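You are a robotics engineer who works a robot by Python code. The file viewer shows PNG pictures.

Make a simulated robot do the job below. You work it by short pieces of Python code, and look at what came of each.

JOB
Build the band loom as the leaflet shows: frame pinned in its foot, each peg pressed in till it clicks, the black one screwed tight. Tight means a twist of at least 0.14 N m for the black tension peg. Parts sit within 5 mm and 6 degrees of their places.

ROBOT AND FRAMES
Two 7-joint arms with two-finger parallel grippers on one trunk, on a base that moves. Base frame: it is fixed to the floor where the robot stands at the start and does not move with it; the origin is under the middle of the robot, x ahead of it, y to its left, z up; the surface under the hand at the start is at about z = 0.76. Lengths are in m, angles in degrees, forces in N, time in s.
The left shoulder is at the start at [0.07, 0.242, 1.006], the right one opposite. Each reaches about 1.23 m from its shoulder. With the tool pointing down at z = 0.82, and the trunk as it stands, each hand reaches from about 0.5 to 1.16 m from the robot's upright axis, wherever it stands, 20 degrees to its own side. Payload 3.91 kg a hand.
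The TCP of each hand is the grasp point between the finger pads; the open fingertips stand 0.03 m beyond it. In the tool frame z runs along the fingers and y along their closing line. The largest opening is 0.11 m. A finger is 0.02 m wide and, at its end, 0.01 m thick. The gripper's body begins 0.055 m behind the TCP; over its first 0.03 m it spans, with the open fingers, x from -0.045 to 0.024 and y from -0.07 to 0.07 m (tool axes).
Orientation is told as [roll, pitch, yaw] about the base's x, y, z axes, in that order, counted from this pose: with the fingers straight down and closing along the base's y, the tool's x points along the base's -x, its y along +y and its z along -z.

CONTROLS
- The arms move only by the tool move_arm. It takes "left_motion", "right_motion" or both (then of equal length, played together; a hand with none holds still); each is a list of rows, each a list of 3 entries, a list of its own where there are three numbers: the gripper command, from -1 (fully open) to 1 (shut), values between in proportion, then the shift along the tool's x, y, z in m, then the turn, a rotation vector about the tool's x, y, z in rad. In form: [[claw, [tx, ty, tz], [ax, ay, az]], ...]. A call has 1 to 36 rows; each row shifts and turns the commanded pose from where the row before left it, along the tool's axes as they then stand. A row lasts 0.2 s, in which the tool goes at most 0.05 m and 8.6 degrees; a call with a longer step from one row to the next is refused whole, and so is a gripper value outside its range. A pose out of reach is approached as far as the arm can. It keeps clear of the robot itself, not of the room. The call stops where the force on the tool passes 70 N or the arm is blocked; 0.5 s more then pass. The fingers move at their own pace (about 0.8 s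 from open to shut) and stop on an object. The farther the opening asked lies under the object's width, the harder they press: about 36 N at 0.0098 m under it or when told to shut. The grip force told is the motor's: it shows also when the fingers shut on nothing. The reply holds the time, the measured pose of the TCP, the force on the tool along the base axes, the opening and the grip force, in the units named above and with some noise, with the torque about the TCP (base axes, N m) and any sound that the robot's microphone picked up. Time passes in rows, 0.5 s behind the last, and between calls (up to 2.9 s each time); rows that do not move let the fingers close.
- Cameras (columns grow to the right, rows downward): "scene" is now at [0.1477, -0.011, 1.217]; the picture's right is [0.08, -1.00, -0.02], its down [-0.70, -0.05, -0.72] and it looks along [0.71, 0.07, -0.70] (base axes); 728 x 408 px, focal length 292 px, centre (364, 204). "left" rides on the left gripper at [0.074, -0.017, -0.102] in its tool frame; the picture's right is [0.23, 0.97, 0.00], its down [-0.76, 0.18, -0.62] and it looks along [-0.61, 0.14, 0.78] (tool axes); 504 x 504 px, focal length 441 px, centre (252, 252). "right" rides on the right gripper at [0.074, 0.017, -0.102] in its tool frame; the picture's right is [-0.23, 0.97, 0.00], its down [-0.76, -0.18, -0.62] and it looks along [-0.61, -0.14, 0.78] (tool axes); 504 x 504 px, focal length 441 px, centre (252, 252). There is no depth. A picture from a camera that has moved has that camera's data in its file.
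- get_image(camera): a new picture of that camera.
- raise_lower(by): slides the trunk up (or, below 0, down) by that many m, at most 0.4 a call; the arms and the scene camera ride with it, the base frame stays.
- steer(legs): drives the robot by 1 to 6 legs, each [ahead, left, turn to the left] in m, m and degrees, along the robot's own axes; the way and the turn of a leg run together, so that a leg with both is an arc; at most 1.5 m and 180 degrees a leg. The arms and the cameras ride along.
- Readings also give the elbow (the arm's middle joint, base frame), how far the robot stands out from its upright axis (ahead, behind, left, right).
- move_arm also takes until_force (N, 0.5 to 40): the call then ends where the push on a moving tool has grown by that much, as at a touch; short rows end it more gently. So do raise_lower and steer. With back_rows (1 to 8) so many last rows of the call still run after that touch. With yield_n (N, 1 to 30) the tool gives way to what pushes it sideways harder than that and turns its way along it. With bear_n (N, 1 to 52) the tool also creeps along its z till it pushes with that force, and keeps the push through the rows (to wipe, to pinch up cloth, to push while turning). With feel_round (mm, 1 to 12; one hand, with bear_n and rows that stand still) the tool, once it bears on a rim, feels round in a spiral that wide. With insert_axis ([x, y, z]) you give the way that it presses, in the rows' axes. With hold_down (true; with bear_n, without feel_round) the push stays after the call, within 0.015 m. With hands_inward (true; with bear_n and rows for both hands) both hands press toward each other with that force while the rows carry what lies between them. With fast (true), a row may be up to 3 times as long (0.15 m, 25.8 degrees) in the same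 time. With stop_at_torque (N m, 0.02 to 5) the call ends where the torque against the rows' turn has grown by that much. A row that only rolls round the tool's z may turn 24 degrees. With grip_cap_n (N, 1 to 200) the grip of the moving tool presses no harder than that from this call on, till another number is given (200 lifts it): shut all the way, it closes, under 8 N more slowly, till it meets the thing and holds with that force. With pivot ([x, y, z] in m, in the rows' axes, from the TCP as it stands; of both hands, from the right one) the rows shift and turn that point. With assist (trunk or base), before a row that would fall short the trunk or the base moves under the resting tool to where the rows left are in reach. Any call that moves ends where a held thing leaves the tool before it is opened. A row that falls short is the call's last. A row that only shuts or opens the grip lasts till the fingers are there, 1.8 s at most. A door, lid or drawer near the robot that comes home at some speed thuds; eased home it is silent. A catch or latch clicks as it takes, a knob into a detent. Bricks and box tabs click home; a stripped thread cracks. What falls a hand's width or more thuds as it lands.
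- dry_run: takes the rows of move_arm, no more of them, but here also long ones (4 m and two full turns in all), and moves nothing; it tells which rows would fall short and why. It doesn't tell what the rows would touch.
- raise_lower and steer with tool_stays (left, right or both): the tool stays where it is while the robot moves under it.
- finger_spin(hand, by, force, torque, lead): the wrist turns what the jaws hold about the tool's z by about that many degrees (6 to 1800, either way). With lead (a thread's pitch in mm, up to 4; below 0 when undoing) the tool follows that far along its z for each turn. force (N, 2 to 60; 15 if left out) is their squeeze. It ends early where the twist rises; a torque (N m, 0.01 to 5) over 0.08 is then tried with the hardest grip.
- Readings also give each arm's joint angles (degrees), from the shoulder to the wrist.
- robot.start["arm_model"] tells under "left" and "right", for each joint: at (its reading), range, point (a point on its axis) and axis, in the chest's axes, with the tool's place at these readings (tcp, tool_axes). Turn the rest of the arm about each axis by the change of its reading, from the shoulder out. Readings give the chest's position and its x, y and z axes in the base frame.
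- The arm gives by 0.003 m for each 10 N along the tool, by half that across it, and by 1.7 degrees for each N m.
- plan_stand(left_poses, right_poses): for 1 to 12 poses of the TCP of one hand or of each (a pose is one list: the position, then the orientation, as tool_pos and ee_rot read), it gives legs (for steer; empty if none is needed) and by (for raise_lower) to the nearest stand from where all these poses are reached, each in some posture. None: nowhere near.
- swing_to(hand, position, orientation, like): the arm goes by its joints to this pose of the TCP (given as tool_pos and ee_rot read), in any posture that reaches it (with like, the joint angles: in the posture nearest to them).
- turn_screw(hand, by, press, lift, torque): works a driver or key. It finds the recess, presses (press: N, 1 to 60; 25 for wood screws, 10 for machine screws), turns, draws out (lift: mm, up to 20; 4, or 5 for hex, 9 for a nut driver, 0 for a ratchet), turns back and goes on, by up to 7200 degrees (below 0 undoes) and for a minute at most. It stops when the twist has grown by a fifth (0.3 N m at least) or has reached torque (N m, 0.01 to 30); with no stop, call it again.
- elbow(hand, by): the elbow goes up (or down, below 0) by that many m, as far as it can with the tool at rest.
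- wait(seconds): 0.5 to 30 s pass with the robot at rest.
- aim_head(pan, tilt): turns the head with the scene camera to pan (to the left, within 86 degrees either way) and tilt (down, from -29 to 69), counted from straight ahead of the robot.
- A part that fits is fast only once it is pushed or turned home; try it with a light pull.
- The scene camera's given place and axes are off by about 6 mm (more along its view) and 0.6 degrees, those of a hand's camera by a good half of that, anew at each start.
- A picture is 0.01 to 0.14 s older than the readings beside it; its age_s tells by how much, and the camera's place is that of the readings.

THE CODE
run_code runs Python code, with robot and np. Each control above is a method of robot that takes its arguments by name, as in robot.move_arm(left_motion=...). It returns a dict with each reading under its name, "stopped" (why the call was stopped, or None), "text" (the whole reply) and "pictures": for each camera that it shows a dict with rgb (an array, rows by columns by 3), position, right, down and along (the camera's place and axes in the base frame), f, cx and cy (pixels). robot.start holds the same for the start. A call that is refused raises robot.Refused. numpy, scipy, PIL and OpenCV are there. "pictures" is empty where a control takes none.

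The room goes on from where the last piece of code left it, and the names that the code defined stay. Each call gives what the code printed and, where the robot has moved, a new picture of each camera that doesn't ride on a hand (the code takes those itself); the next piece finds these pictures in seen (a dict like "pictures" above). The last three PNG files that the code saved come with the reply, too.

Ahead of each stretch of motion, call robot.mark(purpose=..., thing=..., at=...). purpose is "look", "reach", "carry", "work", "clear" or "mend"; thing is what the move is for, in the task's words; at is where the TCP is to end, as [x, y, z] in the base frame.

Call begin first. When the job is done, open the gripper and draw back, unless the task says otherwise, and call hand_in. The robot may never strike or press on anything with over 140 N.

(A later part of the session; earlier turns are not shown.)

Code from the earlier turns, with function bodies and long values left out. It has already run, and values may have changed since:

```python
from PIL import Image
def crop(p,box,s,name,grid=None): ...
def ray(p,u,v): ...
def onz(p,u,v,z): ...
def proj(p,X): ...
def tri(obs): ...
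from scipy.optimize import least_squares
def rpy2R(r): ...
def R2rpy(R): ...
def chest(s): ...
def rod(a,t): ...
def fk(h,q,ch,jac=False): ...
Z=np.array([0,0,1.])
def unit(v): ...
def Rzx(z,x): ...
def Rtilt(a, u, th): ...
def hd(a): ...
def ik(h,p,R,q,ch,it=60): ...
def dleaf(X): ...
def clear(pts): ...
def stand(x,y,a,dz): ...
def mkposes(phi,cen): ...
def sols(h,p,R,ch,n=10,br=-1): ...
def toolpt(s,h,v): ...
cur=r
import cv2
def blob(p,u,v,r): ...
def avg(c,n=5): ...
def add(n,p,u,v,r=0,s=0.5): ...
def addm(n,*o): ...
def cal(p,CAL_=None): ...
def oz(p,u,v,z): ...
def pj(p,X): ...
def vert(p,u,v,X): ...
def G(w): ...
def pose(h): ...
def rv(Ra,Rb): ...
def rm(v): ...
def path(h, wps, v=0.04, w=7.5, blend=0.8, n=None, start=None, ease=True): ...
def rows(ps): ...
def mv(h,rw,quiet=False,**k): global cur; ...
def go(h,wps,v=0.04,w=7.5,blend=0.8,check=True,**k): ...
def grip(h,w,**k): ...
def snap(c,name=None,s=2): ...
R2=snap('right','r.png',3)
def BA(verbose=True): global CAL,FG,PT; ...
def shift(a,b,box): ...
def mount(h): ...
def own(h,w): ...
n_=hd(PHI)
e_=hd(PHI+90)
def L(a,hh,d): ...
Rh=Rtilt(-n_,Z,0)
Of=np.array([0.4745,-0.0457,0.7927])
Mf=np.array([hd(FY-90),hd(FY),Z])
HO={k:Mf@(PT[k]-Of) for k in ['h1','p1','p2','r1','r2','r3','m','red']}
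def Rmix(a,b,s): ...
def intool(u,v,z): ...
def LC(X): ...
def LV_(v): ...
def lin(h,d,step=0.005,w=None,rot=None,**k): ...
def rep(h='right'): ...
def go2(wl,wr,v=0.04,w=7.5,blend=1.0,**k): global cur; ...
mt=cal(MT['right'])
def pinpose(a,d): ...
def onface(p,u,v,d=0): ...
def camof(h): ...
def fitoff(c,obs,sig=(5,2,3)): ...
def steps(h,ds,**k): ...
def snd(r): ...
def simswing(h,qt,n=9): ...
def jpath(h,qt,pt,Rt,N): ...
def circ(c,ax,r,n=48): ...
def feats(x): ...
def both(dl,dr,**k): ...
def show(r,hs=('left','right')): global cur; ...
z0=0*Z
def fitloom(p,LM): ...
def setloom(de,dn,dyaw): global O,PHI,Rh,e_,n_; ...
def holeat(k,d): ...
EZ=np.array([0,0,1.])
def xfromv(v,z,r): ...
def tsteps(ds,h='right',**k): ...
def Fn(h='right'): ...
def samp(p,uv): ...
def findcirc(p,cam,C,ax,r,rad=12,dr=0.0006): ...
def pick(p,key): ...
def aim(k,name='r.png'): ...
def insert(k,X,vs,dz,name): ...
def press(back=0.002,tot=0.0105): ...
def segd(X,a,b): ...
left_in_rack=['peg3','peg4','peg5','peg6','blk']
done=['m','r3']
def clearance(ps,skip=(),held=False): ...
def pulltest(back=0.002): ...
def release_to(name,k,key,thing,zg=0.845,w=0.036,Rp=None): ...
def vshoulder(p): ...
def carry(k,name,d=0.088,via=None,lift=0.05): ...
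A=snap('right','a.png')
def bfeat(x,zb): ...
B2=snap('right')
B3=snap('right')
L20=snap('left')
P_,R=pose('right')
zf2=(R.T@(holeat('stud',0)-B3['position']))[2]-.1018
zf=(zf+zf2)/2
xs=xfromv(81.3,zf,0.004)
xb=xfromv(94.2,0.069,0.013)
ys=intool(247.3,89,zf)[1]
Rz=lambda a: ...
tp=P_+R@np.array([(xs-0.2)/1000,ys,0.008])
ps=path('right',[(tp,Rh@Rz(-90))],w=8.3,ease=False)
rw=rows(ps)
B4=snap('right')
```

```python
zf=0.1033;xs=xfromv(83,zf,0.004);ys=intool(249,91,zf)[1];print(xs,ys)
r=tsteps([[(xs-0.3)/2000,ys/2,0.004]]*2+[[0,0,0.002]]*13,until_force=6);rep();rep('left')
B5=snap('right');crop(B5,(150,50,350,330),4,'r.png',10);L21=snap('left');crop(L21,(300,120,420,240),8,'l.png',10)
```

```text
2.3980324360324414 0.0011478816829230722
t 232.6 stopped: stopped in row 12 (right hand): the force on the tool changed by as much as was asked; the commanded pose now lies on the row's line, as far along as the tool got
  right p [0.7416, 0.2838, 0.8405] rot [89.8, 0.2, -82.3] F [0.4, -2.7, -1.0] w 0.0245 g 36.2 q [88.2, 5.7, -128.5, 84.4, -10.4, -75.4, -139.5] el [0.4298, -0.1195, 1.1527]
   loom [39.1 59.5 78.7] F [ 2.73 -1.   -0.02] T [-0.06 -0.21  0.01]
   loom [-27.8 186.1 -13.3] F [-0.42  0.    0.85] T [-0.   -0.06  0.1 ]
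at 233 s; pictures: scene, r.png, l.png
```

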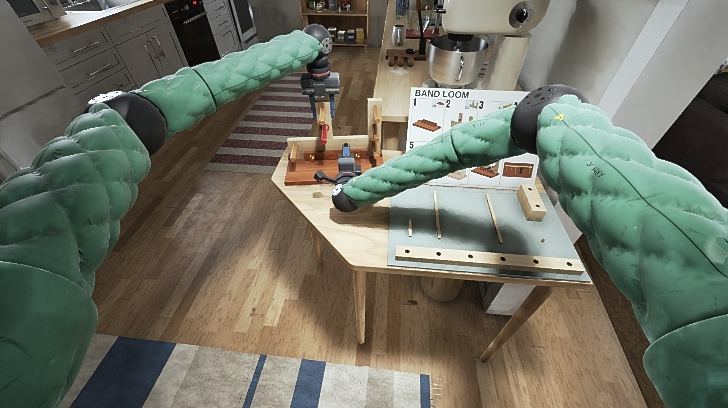

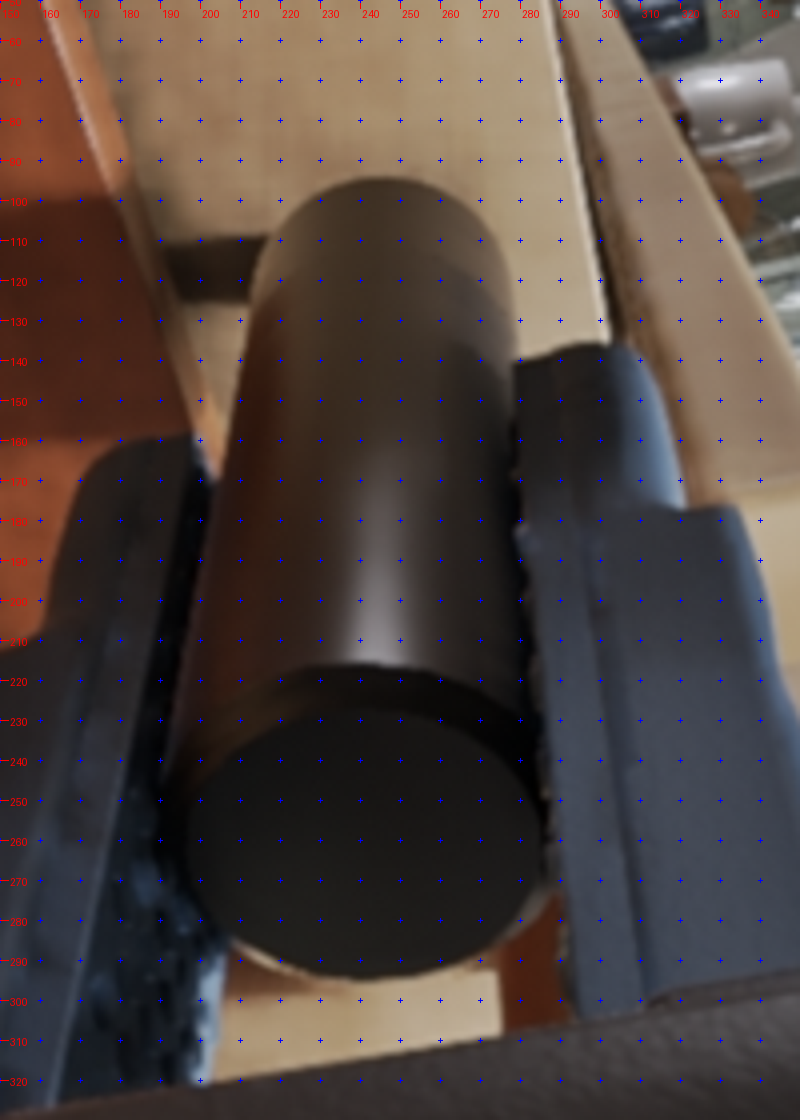

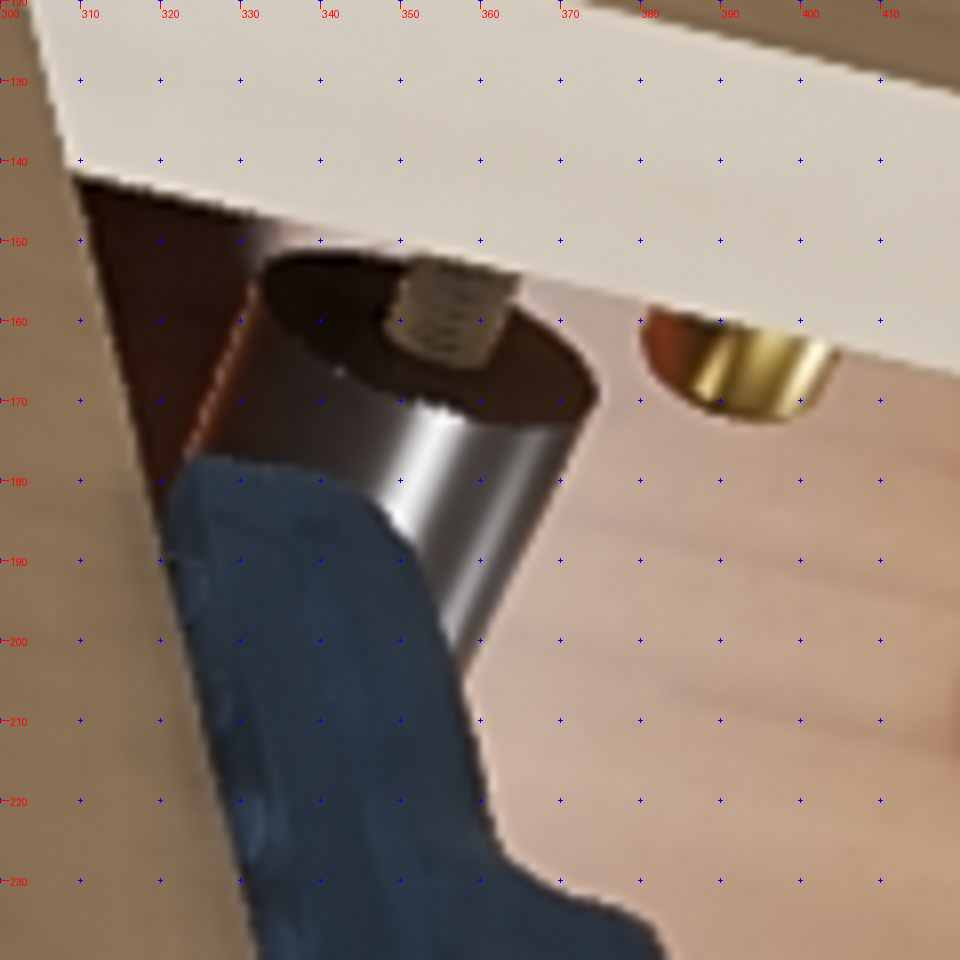

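```python
robot.mark(purpose='work',thing='black tension peg',at=holeat('stud',0.069).tolist())
r=both([-0.003*Z]*2,[0.0003*e_-0.0008*n_]*2)
def turn(a,step=12,w=0,dz=0,**k):
    N=int(np.ceil(abs(a)/step));return mv('right',[[G(w),[0,0,dz/N],[0,0,np.radians(a)/N]]]*N,**k)
def roll(): return np.round(np.degrees(rv(Rh,pose('right')[1])),1)
r=turn(130,13,bear_n=6);rep();print(roll())
L22=snap('left');crop(L22,(300,120,420,240),8,'l.png',10)
```

```text
t 233.3 stopped: None
   loom [-27.8 186.1 -13.2] F [-1.71 12.1   1.37] T [-0.14 -0.05 -0.07]
   loom [38.6 58.2 78.6] F [ 2.67 -1.6   1.09] T [-0.06 -0.18  0.01]
t 235.8 stopped: None
  right p [0.7503, 0.2857, 0.838] rot [-89.8, 49.9, 98.5] F [-6.5, 0.7, -4.0] w 0.0245 g 36.1 q [58.8, 14.3, -85.4, 82.6, -34.1, -60.8, -41.5] el [0.3474, -0.1901, 0.9232]
   loom [38.5 57.  69.8] F [-1.61 -4.    6.34] T [ 0.18 -0.11  0.03]
[ 0.2 -0.2 40.1]
at 236 s; pictures: scene, l.png
```

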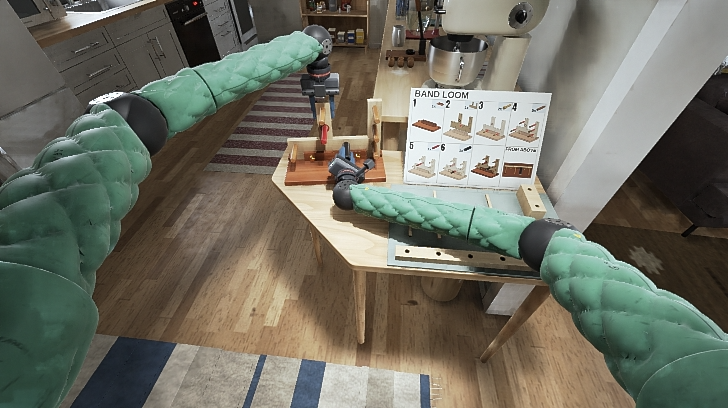

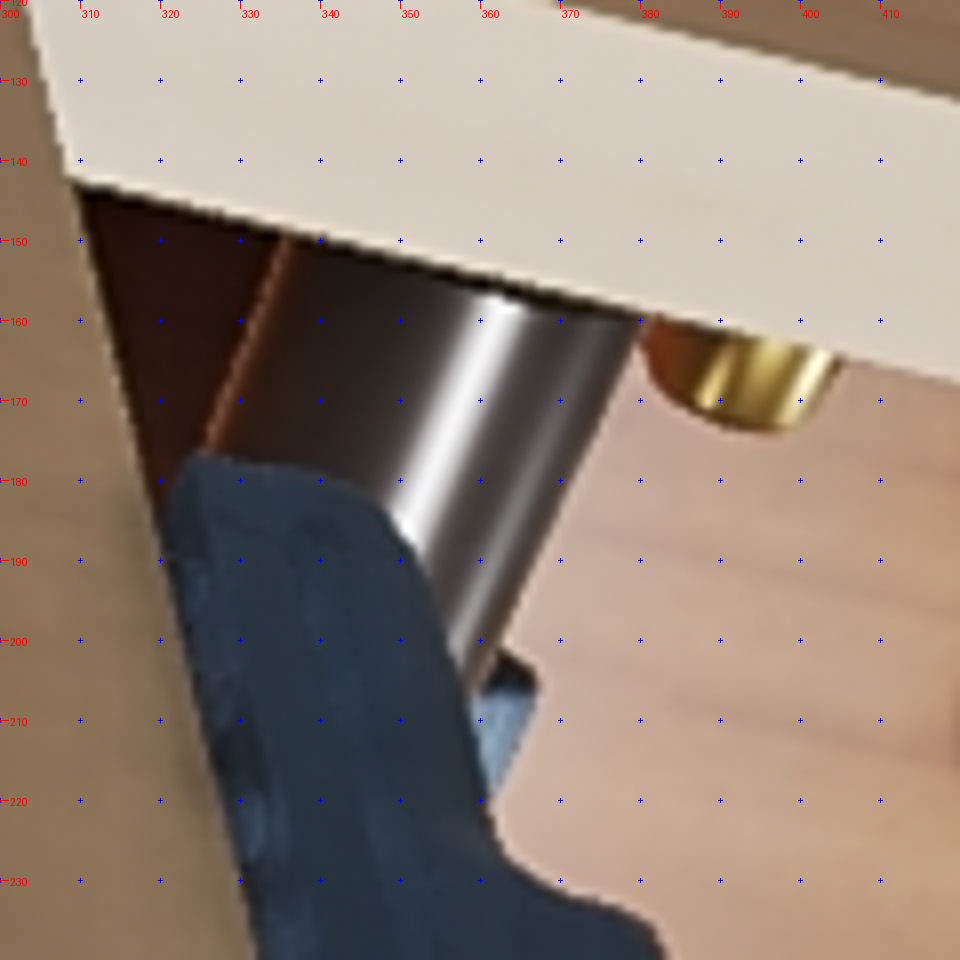

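```python
def Tn(): return float(np.array(cur['right_wrist_torque'])@n_)
r=steps('right',[0.0033*n_-0.0007*Z,z0,z0]);rep()
def stroke(back,fwd=120):
    grip('right',0.035,quiet=True)
    turn(-back,22,0.035,quiet=True);print('open',LC(pose('right')[0]),roll())
    p=snap('right')
    mv('right',[[1,[0,0,0],[0,0,0]]],grip_cap_n=15,quiet=True);rep()
    r=turn(fwd,15,dz=0.0005,stop_at_torque=0.1);rep();print(roll(),'twist',round(Tn(),3));return r,p
r,B6=stroke(130)
crop(B6,(150,50,350,330),4,'r.png',10);L23=snap('left');crop(L23,(300,120,420,240),8,'l.png',10)
```

```text
t 236.4 stopped: None
  right p [0.7503, 0.2856, 0.8379] rot [-90.0, 49.5, 98.5] F [2.0, 2.5, -1.9] w 0.0245 g 35.7 q [58.7, 14.4, -85.3, 82.7, -34.2, -60.8, -41.3] el [0.347, -0.192, 0.9225]
  * left_mean force [-0.69, 1.34, 15.2]
  * right_mean force [1.46, 2.55, -2.09]
   loom [38.6 56.9 69.8] F [-2.19 -1.9  -2.33] T [ 0.03  0.   -0.03]
open [40.9 57.6 71.7] [  0.1  -0.1 -90.2]
   loom [40.6 57.9 70.2] F [-0.88 -0.6  -0.23] T [ 0.01  0.01 -0.02]
t 242.5 stopped: None
  right p [0.7513, 0.2854, 0.8389] rot [-90.0, 59.8, 98.4] F [-1.0, 2.4, 2.2] w 0.0246 g 12.4 q [60.5, 14.5, -87.9, 82.7, -33.0, -61.8, -49.7] el [0.3548, -0.1921, 0.9336]
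   loom [38.9 57.9 68.9] F [-2.52  2.2   0.65] T [-0.    0.01  0.01]
[ 0.3 -0.1 30.2] twist 0.01
at 242 s; pictures: scene, r.png, l.png
```

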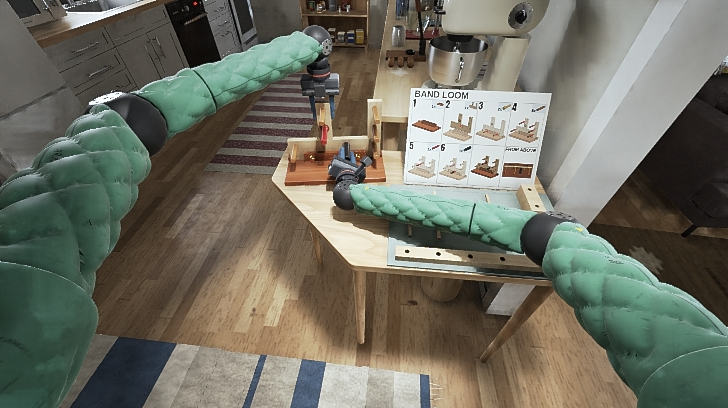

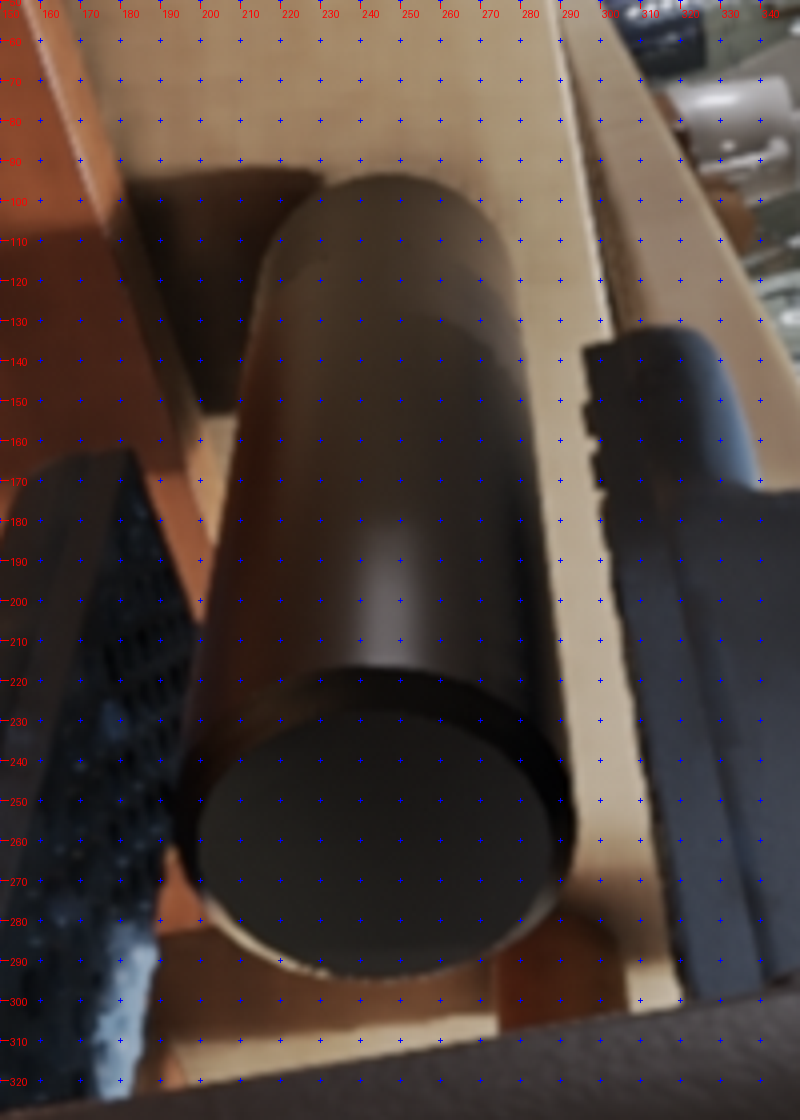

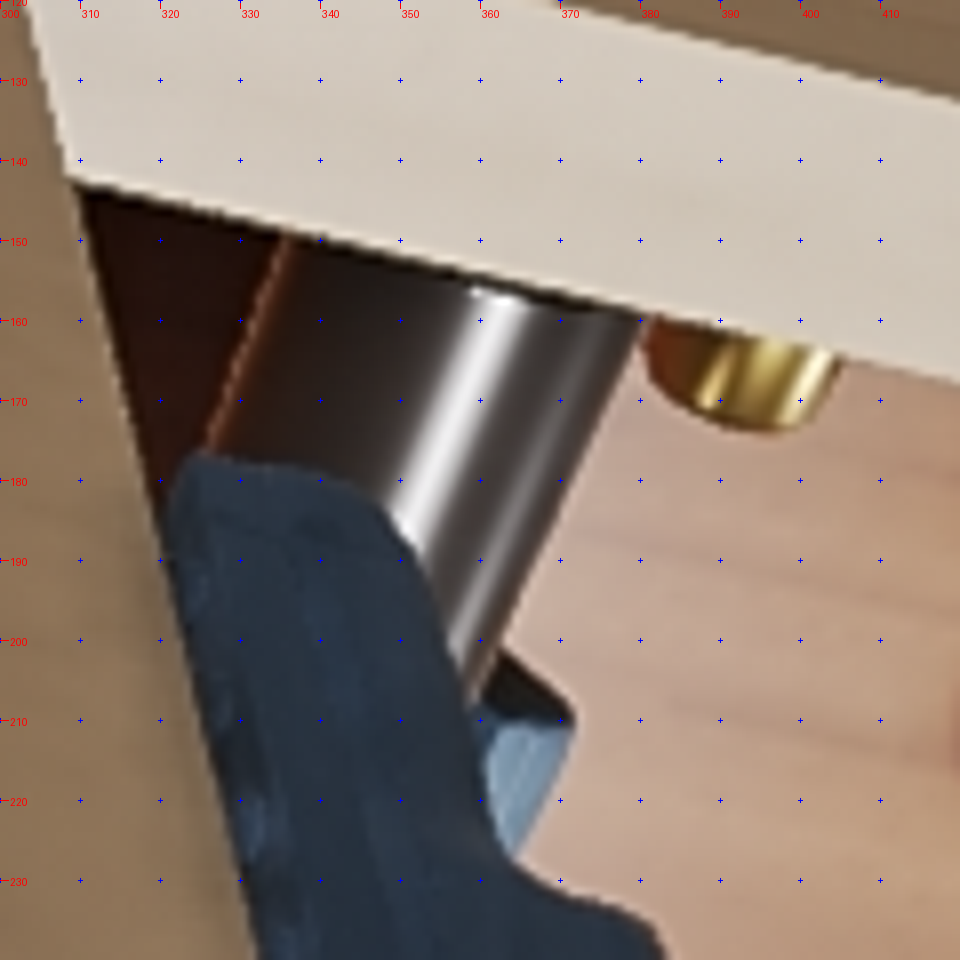

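```python
ims=[]
for i in range(7):
    r,Bi=stroke(120);Li=snap('left');ims.append(np.array(Image.fromarray(Li['rgb'][140:180,330:390]).resize((360,240),Image.BICUBIC)))
    if r['stopped'] or abs(Tn())>0.06 or 'heard' in r: break
Image.fromarray(np.vstack(ims)).save('l.png');crop(Bi,(150,50,350,330),4,'r.png',10)
```

```text
open [40.  57.6 69.1] [  0.3   0.  -90.2]
   loom [40.9 58.  68.2] F [2.56 2.9  0.46] T [ 0.09  0.12 -0.04]
t 248.1 stopped: None
  right p [0.7523, 0.2852, 0.8397] rot [-89.9, 59.9, 98.5] F [1.4, 0.4, 2.5] w 0.0246 g 13.4 q [60.8, 14.4, -88.1, 82.5, -32.8, -61.8, -49.6] el [0.3574, -0.1921, 0.9358]
   loom [39.2 58.7 67.9] F [-0.2   2.5  -1.44] T [ 0.11  0.02 -0.01]
[ 0.3 -0.1 30.1] twist -0.014
open [40.9 57.5 67.6] [  0.4   0.1 -90.1]
   loom [38.9 57.9 68.1] F [-0.08 -0.3   1.3 ] T [ 0.02 -0.02 -0.02]
t 253.8 stopped: None
  right p [0.7523, 0.2842, 0.8383] rot [-90.1, 59.7, 98.2] F [0.1, 1.6, 2.3] w 0.0246 g 13.4 q [60.2, 14.4, -87.3, 82.5, -33.3, -61.6, -50.0] el [0.3537, -0.193, 0.9341]
   loom [40.2 57.3 68.1] F [-1.57  2.3  -0.32] T [-0.05  0.19  0.02]
[ 0.2 -0.  30.3] twist 0.023
open [40.4 57.1 69.1] [ -0.1   0.2 -90.3]
   loom [38.6 58.3 67.5] F [-0.57  2.5  -0.28] T [ 0.08 -0.02  0.  ]
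t 259.6 stopped: None
  right p [0.7525, 0.2848, 0.8397] rot [-90.0, 60.2, 98.3] F [-1.8, 0.1, 3.3] w 0.025 g 13.5 q [60.5, 14.4, -87.6, 82.4, -33.1, -61.6, -50.2] el [0.3537, -0.1927, 0.937]
   loom [39.7 58.7 67.8] F [-0.35  3.3   1.77] T [0.04 0.03 0.02]
[ 0.2 -0.1 29.8] twist 0.016
open [41.1 58.6 67.2] [  0.    0.3 -90.3]
   loom [40.7 58.3 67.1] F [2.09 0.6  0.9 ] T [-0.01  0.02 -0.02]
t 265.7 stopped: None
  right p [0.7548, 0.2858, 0.8395] rot [-90.0, 60.2, 98.4] F [0.1, 2.1, -0.7] w 0.0249 g 13.9 q [60.3, 14.4, -87.4, 82.4, -33.2, -61.4, -50.3] el [0.3576, -0.1918, 0.9295]
   loom [39.  58.5 65.4] F [-2.07 -0.7  -0.39] T [-0.1   0.09  0.05]
[ 0.3 -0.1 29.8] twist 0.047
open [40.1 57.7 64.5] [ -0.1  -0.1 -90.3]
   loom [38.9 59.1 67. ] F [-1.3   0.3   0.62] T [ 0.03 -0.03 -0.05]
t 271.4 stopped: None
  right p [0.7549, 0.2846, 0.8388] rot [-90.2, 60.0, 98.4] F [-0.6, 1.8, 1.4] w 0.0247 g 13.2 q [60.2, 14.3, -87.2, 82.1, -33.4, -61.1, -50.0] el [0.3553, -0.1919, 0.9337]
   loom [40.2 57.8 65.4] F [-1.87  1.4   0.34] T [0.07 0.13 0.04]
[ 0.5 -0.  30. ] twist 0.041
open [39.6 58.  66.5] [  0.4   0.2 -90.3]
   loom [39.1 58.  66.6] F [-1.14  2.2   2.36] T [0.04 0.01 0.01]
t 276.9 stopped: None
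  right p [0.7555, 0.2853, 0.8392] rot [-89.8, 60.2, 98.6] F [-3.4, 0.1, 2.3] w 0.0248 g 13.4 q [60.2, 14.3, -87.1, 82.1, -33.2, -61.1, -50.5] el [0.3531, -0.1908, 0.9334]
   loom [39.6 58.2 64.7] F [-0.58  2.3   3.35] T [0.22 0.01 0.  ]
[ 0.3 -0.2 29.8] twist 0.001
open [39.2 57.5 63.8] [  0.2   0.1 -90.3]
   loom [38.8 57.6 64. ] F [-0.44 -0.1  -0.47] T [-0.01 -0.02 -0.01]
t 282.7 stopped: None
  right p [0.7567, 0.2862, 0.8385] rot [-90.1, 60.0, 98.2] F [-0.9, 0.0, 2.3] w 0.0248 g 13.9 q [59.8, 14.1, -86.5, 81.9, -33.6, -60.9, -50.6] el [0.3503, -0.188, 0.9331]
   loom [38.9 57.5 63.4] F [-0.13  2.3   0.89] T [-0.02  0.2   0.03]
[ 0.2 -0.  30. ] twist 0.027
at 283 s; pictures: scene, l.png, r.png
```

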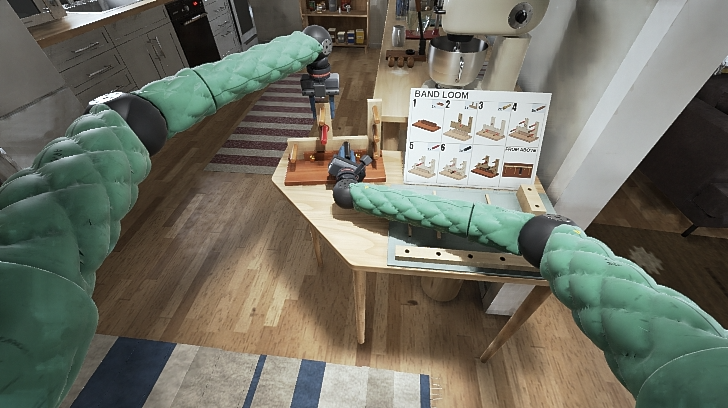

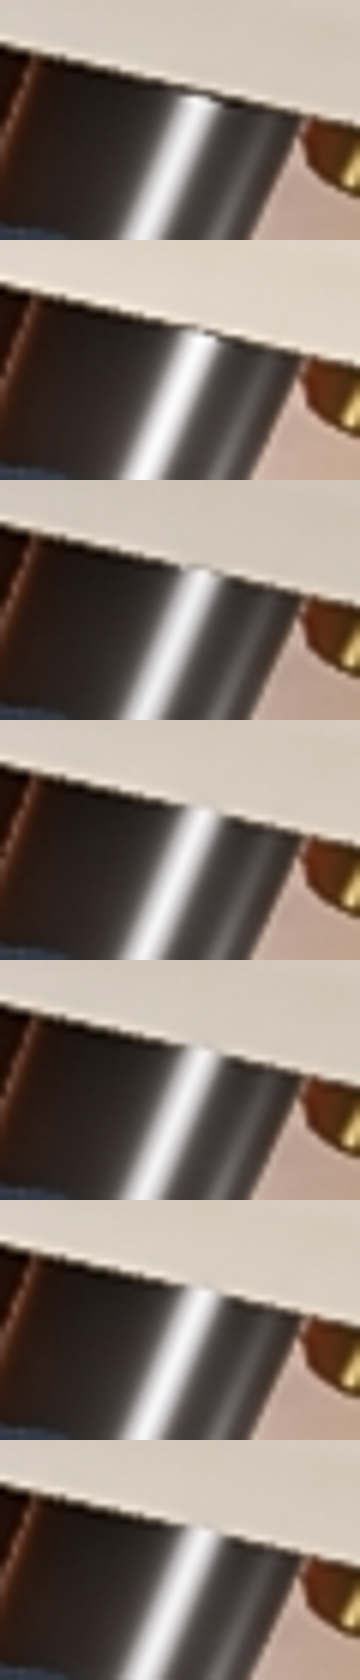

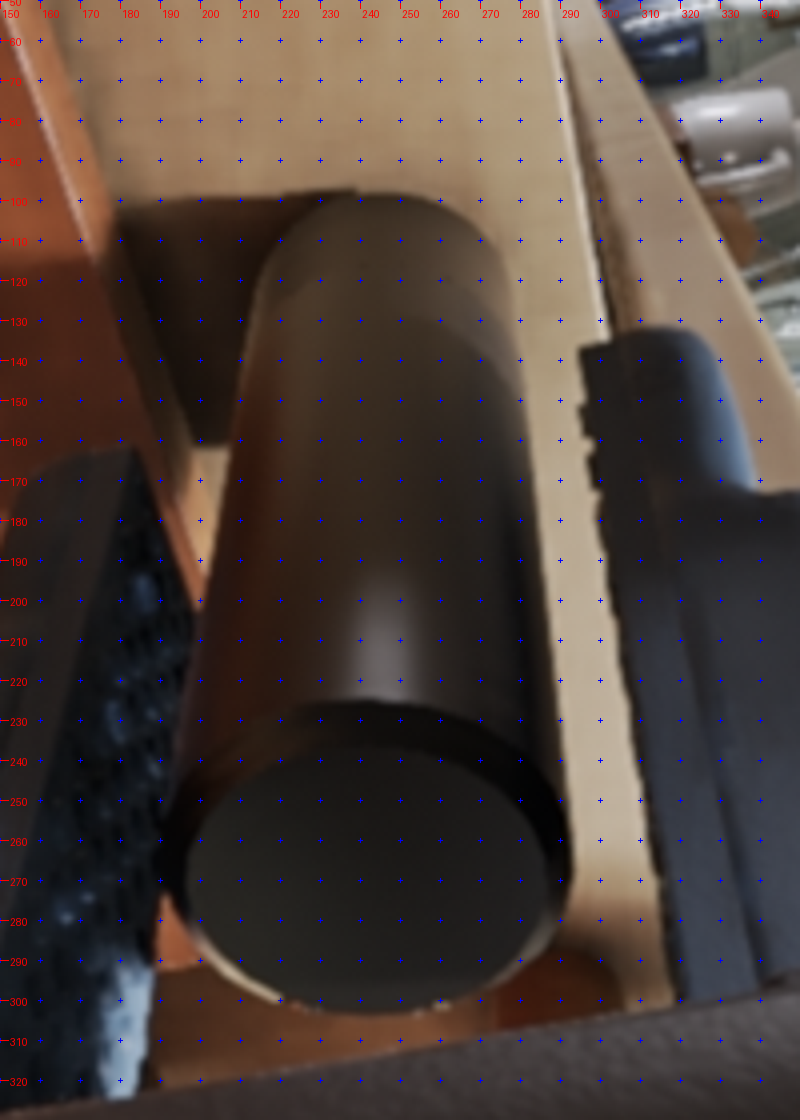

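```python
def stroke(back,fwd=120,out=0):
    grip('right',0.035,quiet=True)
    if out: tsteps([[0,0,-out]],quiet=True)
    turn(-back,22,0.035,quiet=True);print('open',LC(pose('right')[0]),roll())
    p=snap('right')
    mv('right',[[1,[0,0,0],[0,0,0]]],grip_cap_n=15,quiet=True);rep()
    r=turn(fwd,15,dz=0.0003,stop_at_torque=0.1);rep();print(roll(),'twist',round(Tn(),3));return r,p
BS=[]
for i in range(3):
    r,Bi=stroke(120,out=0.005 if i==0 else 0);BS.append(Bi)
    if r['stopped'] or abs(Tn())>0.06 or 'heard' in r: break
crop(Bi,(150,50,350,330),4,'r.png',10)
```

```text
open [40.  58.3 69. ] [  0.1   0.2 -90.3]
   loom [39.6 58.5 69.2] F [-1.3   2.6   0.62] T [ 0.03 -0.02  0.01]
t 288.7 stopped: None
  right p [0.7517, 0.2846, 0.8397] rot [-89.8, 60.4, 98.7] F [0.7, 0.4, 2.2] w 0.0246 g 13.7 q [59.6, 14.5, -86.5, 82.6, -33.5, -61.0, -51.3] el [0.3549, -0.1915, 0.9272]
   loom [39.7 58.7 68.6] F [-0.3   2.2  -0.75] T [0.08 0.07 0.03]
[ 0.4 -0.2 29.6] twist 0.031
open [39.2 58.3 69. ] [ -0.1   0.1 -90.2]
   loom [39.5 58.4 68.6] F [-0.49 -0.2   2.76] T [ 0.01 -0.07 -0.01]
t 294.1 stopped: None
  right p [0.7522, 0.284, 0.84] rot [-89.9, 60.2, 98.5] F [-0.5, 2.7, 2.0] w 0.0244 g 14.0 q [59.8, 14.5, -86.8, 82.6, -33.5, -61.2, -50.7] el [0.3521, -0.1931, 0.929]
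   loom [40.4 59.  68.2] F [-2.74  2.    0.12] T [ 0.18  0.03 -0.  ]
[ 0.3 -0.1 29.8] twist -0.004
open [38.7 57.2 70.3] [  0.4   0.2 -90.3]
   loom [38.8 57.8 68.8] F [-0.52  2.8  -0.58] T [ 0.05 -0.01 -0.04]
t 300.0 stopped: None
  right p [0.7522, 0.2841, 0.8394] rot [-90.0, 59.9, 98.5] F [-0.1, -0.8, 4.0] w 0.0249 g 13.3 q [59.7, 14.4, -86.7, 82.6, -33.6, -61.2, -50.7] el [0.3468, -0.1937, 0.9278]
   loom [40.3 58.4 68.2] F [0.78 4.   0.21] T [-0.02  0.02  0.03]
[ 0.4 -0.1 30.1] twist 0.027
at 300 s; pictures: scene, r.png
```

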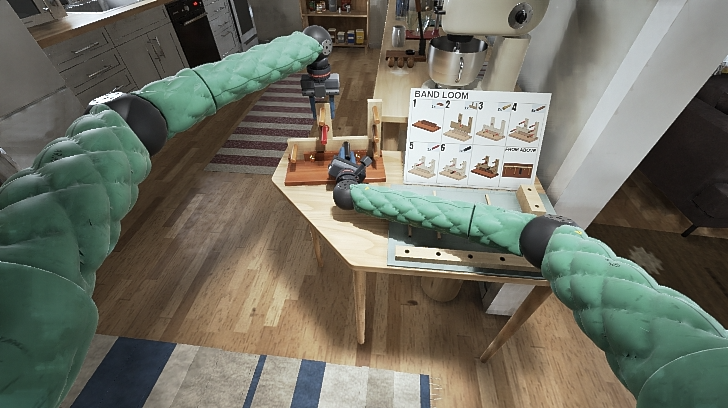

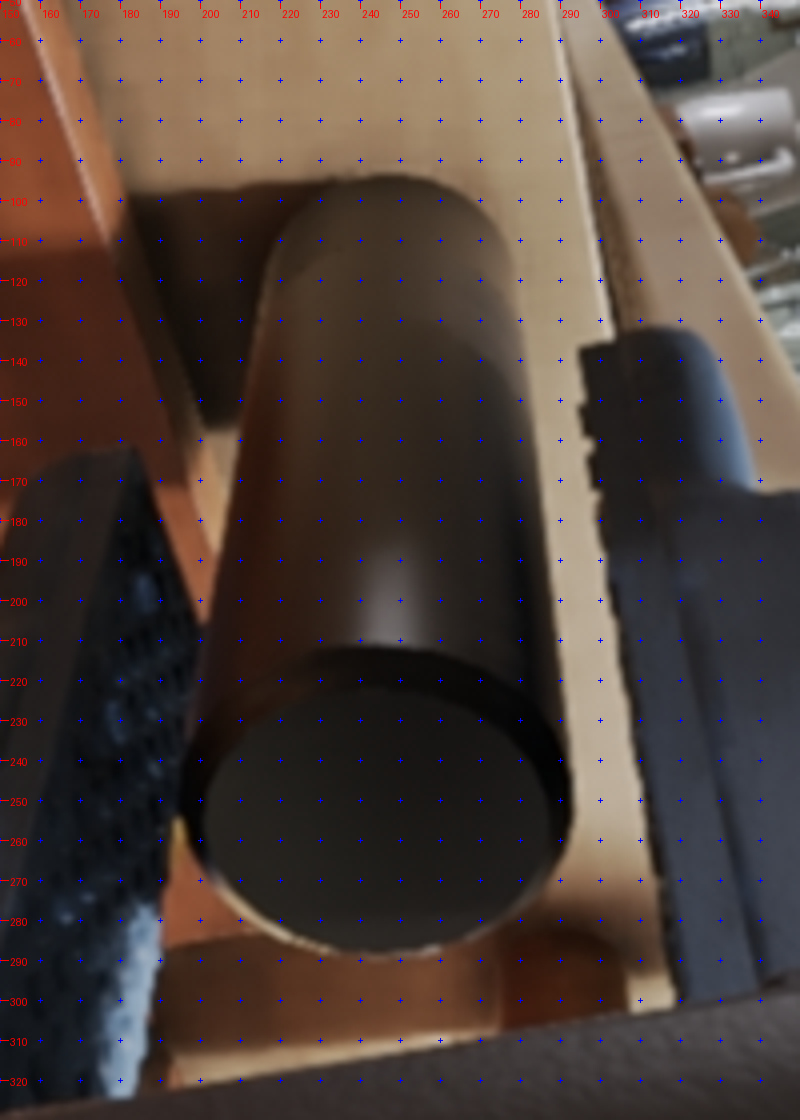

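```python
def tm(a,b,box,m=22):
    g=lambda p:cv2.resize(p['rgb'],None,fx=4,fy=4,interpolation=cv2.INTER_CUBIC).astype(np.float32)
    A_,B_=g(a),g(b);x0,y0,x1,y1=[4*k for k in box];M=4*m;X0,Y0=max(0,x0-M),max(0,y0-M)
    res=cv2.matchTemplate(B_[Y0:y1+M,X0:x1+M],A_[y0:y1,x0:x1],cv2.TM_CCOEFF_NORMED);_,mx,_,loc=cv2.minMaxLoc(res);return ((loc[0]+X0-x0)/4,(loc[1]+Y0-y0)/4,round(mx,2))
crop(B6,(0,0,504,380),2,'a.png',20);crop(BS[2],(0,0,504,380),2,'b.png',20)
for b in BS: print('front',tm(B6,b,(238,86,282,112)),'rear',tm(B6,b,(205,270,280,300)),'r2 base',tm(B6,b,(385,222,450,255)),'corner',tm(B6,b,(345,160,385,225)))
Bn=snap('right','r.png');
```

```text
front (-0.25, 0.25, 0.99) rear (-0.25, -4.0, 0.96) r2 base (-0.5, 3.0, 0.99) corner (-1.0, 1.0, 1.0)
front (-1.0, 0.0, 0.99) rear (-1.0, -5.25, 0.96) r2 base (-0.75, 2.5, 0.99) corner (-1.0, 0.75, 1.0)
front (1.0, 0.25, 0.99) rear (0.5, -6.5, 0.95) r2 base (0.0, 4.0, 0.99) corner (0.25, 2.5, 0.98)
at 300 s; pictures: a.png, b.png, r.png
```

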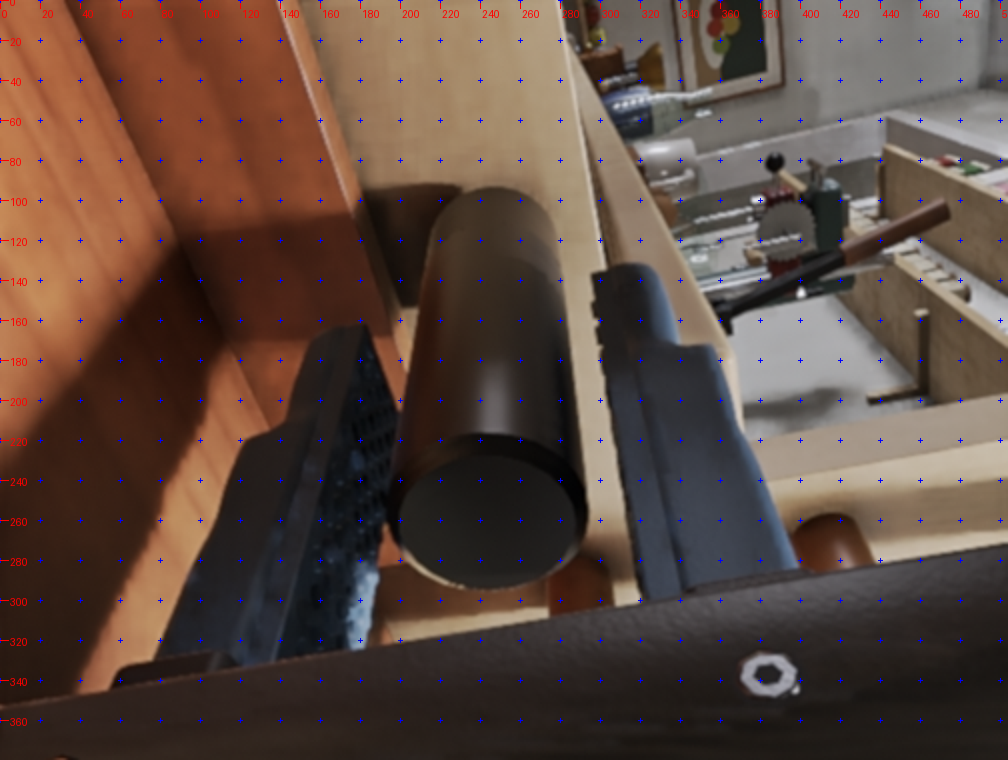

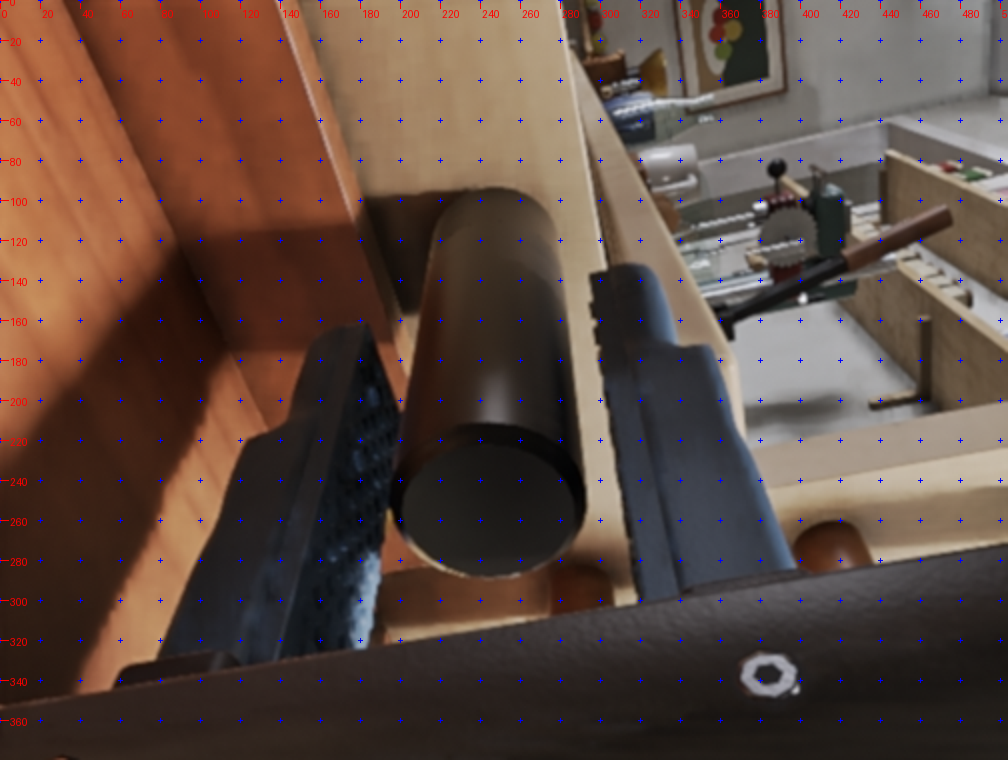

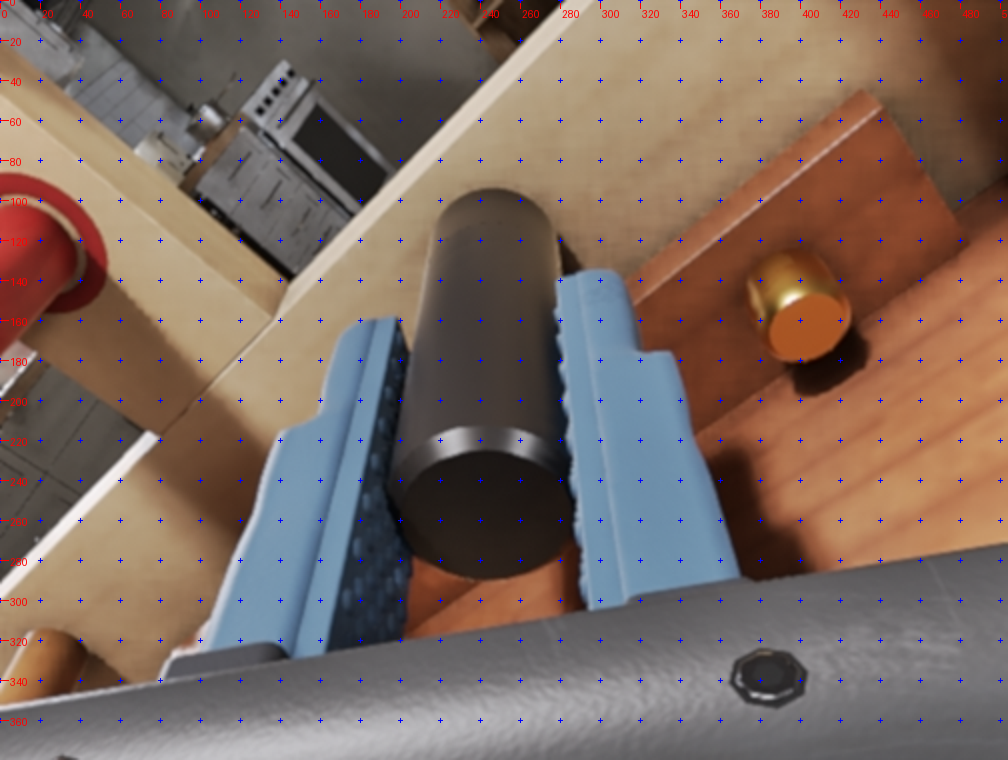

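```python
for i in range(4):
    r,Bi=stroke(120);BS.append(Bi)
    print('front',tm(B6,Bi,(238,86,282,112)),'rear',tm(B6,Bi,(205,270,280,300)),'r2 base',tm(B6,Bi,(385,222,450,275)))
    if r['stopped'] or abs(Tn())>0.06 or 'heard' in r: break
crop(Bi,(150,50,350,330),4,'r.png',10)
```

```text
open [39.9 59.1 69.3] [  0.    0.2 -89.9]
   loom [38.9 58.4 68.4] F [-1.73  2.1   0.06] T [ 0.05  0.01 -0.02]
t 304.6 stopped: stopped in row 5 (right hand): the torque grew by the amount asked; the commanded pose is now the measured one
  right p [0.7522, 0.285, 0.8391] rot [90.1, 52.3, -81.6] F [0.8, 1.4, 1.0] w 0.0245 g 14.3 q [73.9, 12.9, -107.0, 82.8, -23.8, -68.7, -103.9] el [0.3991, -0.178, 1.0374]
   loom [39.4 58.1 68. ] F [-1.27  1.   -0.99] T [ 0.08  0.02 -0.16]
[  0.2   0.1 -37.7] twist -0.16
front (-1.5, 0.25, 0.99) rear (-2.0, -5.5, 0.94) r2 base (-0.25, 3.25, 1.0)
at 305 s; pictures: scene, r.png
```

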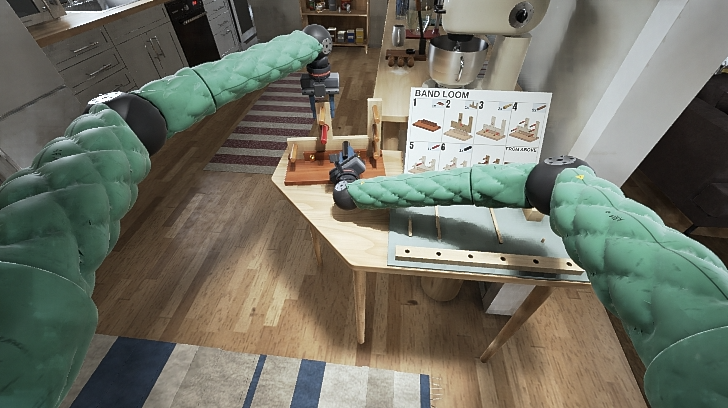

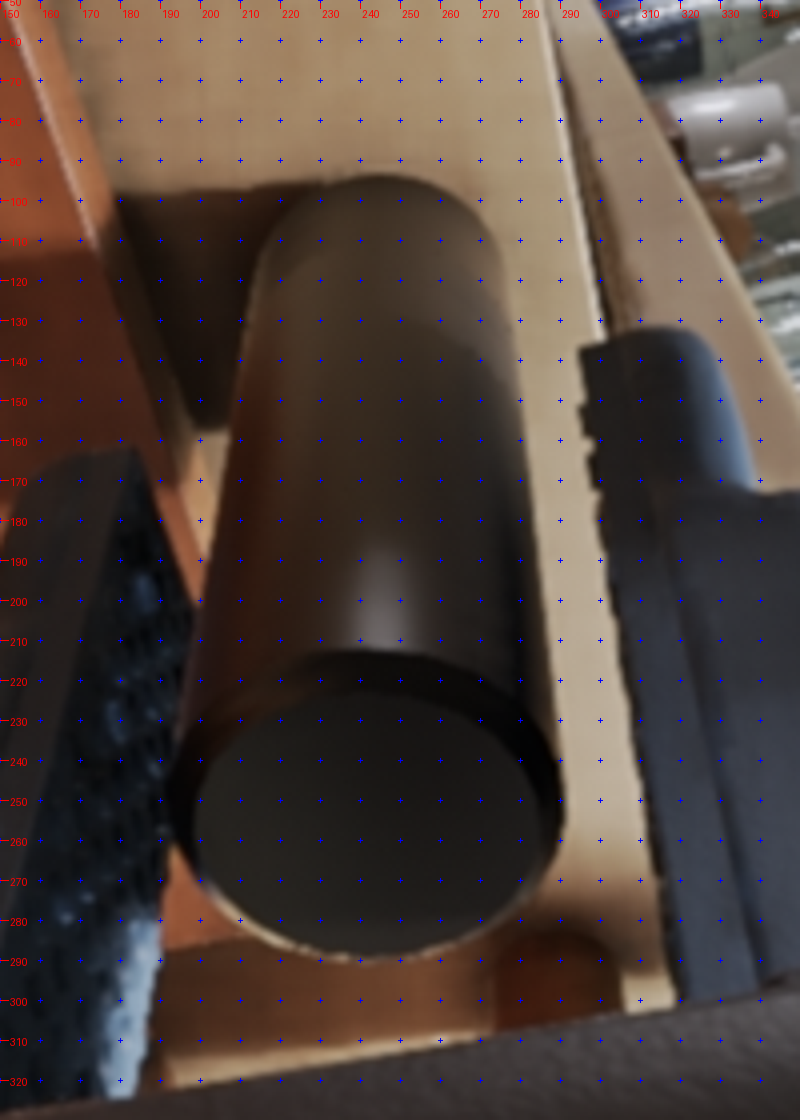

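```python
r=turn(3,1.5,grip_cap_n=25);print(roll(),'twist',round(Tn(),3))
for i in range(8):
    if Tn()>0.205 or 'heard' in r: break
    r=turn(4,2,quiet=True);print(roll(),'twist',round(Tn(),3),'g',r['right_finger_force'],r.get('heard'))
rep();rep('left')
```

```text
t 305.4 stopped: None
  right p [0.7504, 0.2849, 0.8374] rot [90.2, 54.9, -81.6] F [0.3, 0.4, 0.1] w 0.0246 g 20.6 q [73.3, 13.0, -106.2, 82.9, -24.3, -68.5, -102.0] el [0.4007, -0.1798, 1.0329]
[  0.1   0.2 -35.1] twist 0.182
[  0.3   0.2 -31.3] twist 0.221 g 21.1 None
   loom [39.2 56.4 69.7] F [-0.55  0.2   1.03] T [-0.01  0.01  0.22]
   loom [-27.6 187.  -11.3] F [ 0.9  -0.7  -0.68] T [ 0.04  0.01 -0.07]
at 306 s; pictures: scene
```

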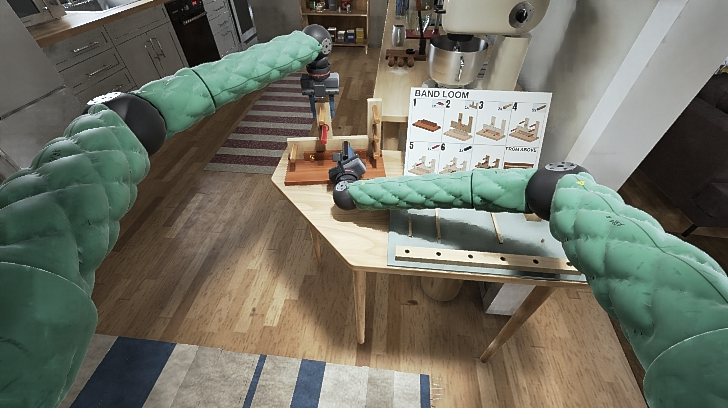

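```python
r=robot.wait(seconds=0.5);show(r,());t1=Tn();print('twist',t1)
if t1>0.17:
    tp=np.array([0.52,0.12,0.95]);Rr=Rtilt(hd(42),Z,3)
    robot.mark(purpose='clear',thing='black tension peg',at=tp.tolist())
    grip('right',0.045,grip_cap_n=200,quiet=True);Bf=snap('right','a.png')
    p,R=pose('right');done.append('stud')
    wps=[(p+0.075*n_,R),(p+0.15*n_+0.06*Z+0.04*e_,Rmix(R,Rr,.5),0.07),(tp,Rr,0.09)]
    clearance(path('right',wps,blend=.7),('stud',))
    r=go('right',wps,blend=.7)
    Rf1=snap('right','r.png',3);Lf1=snap('left','l.png')
```

```text
t 306.6 stopped: None
  * left_mean force [0.74, -1.04, 0.55]
  * right_mean force [-0.33, 0.86, -0.29]
twist 0.20082494142401786
clear {'m': 98, 'r3': 100, 'h1': 112, 'r1': 54, 'r2': 70, 'red': 70, 'leaf': 113, 'table': -4}
t 309.9 stopped: None
  right p [0.522, 0.1201, 0.9531] rot [-1.2, 86.7, -139.3] F [-0.1, 0.3, 0.4] w 0.0888 g 0.0 q [72.1, 49.2, -99.6, 125.6, -33.4, -38.5, -75.4] el [0.2508, -0.479, 1.0815]
at 310 s; pictures: scene, a.png, r.png, l.png
```

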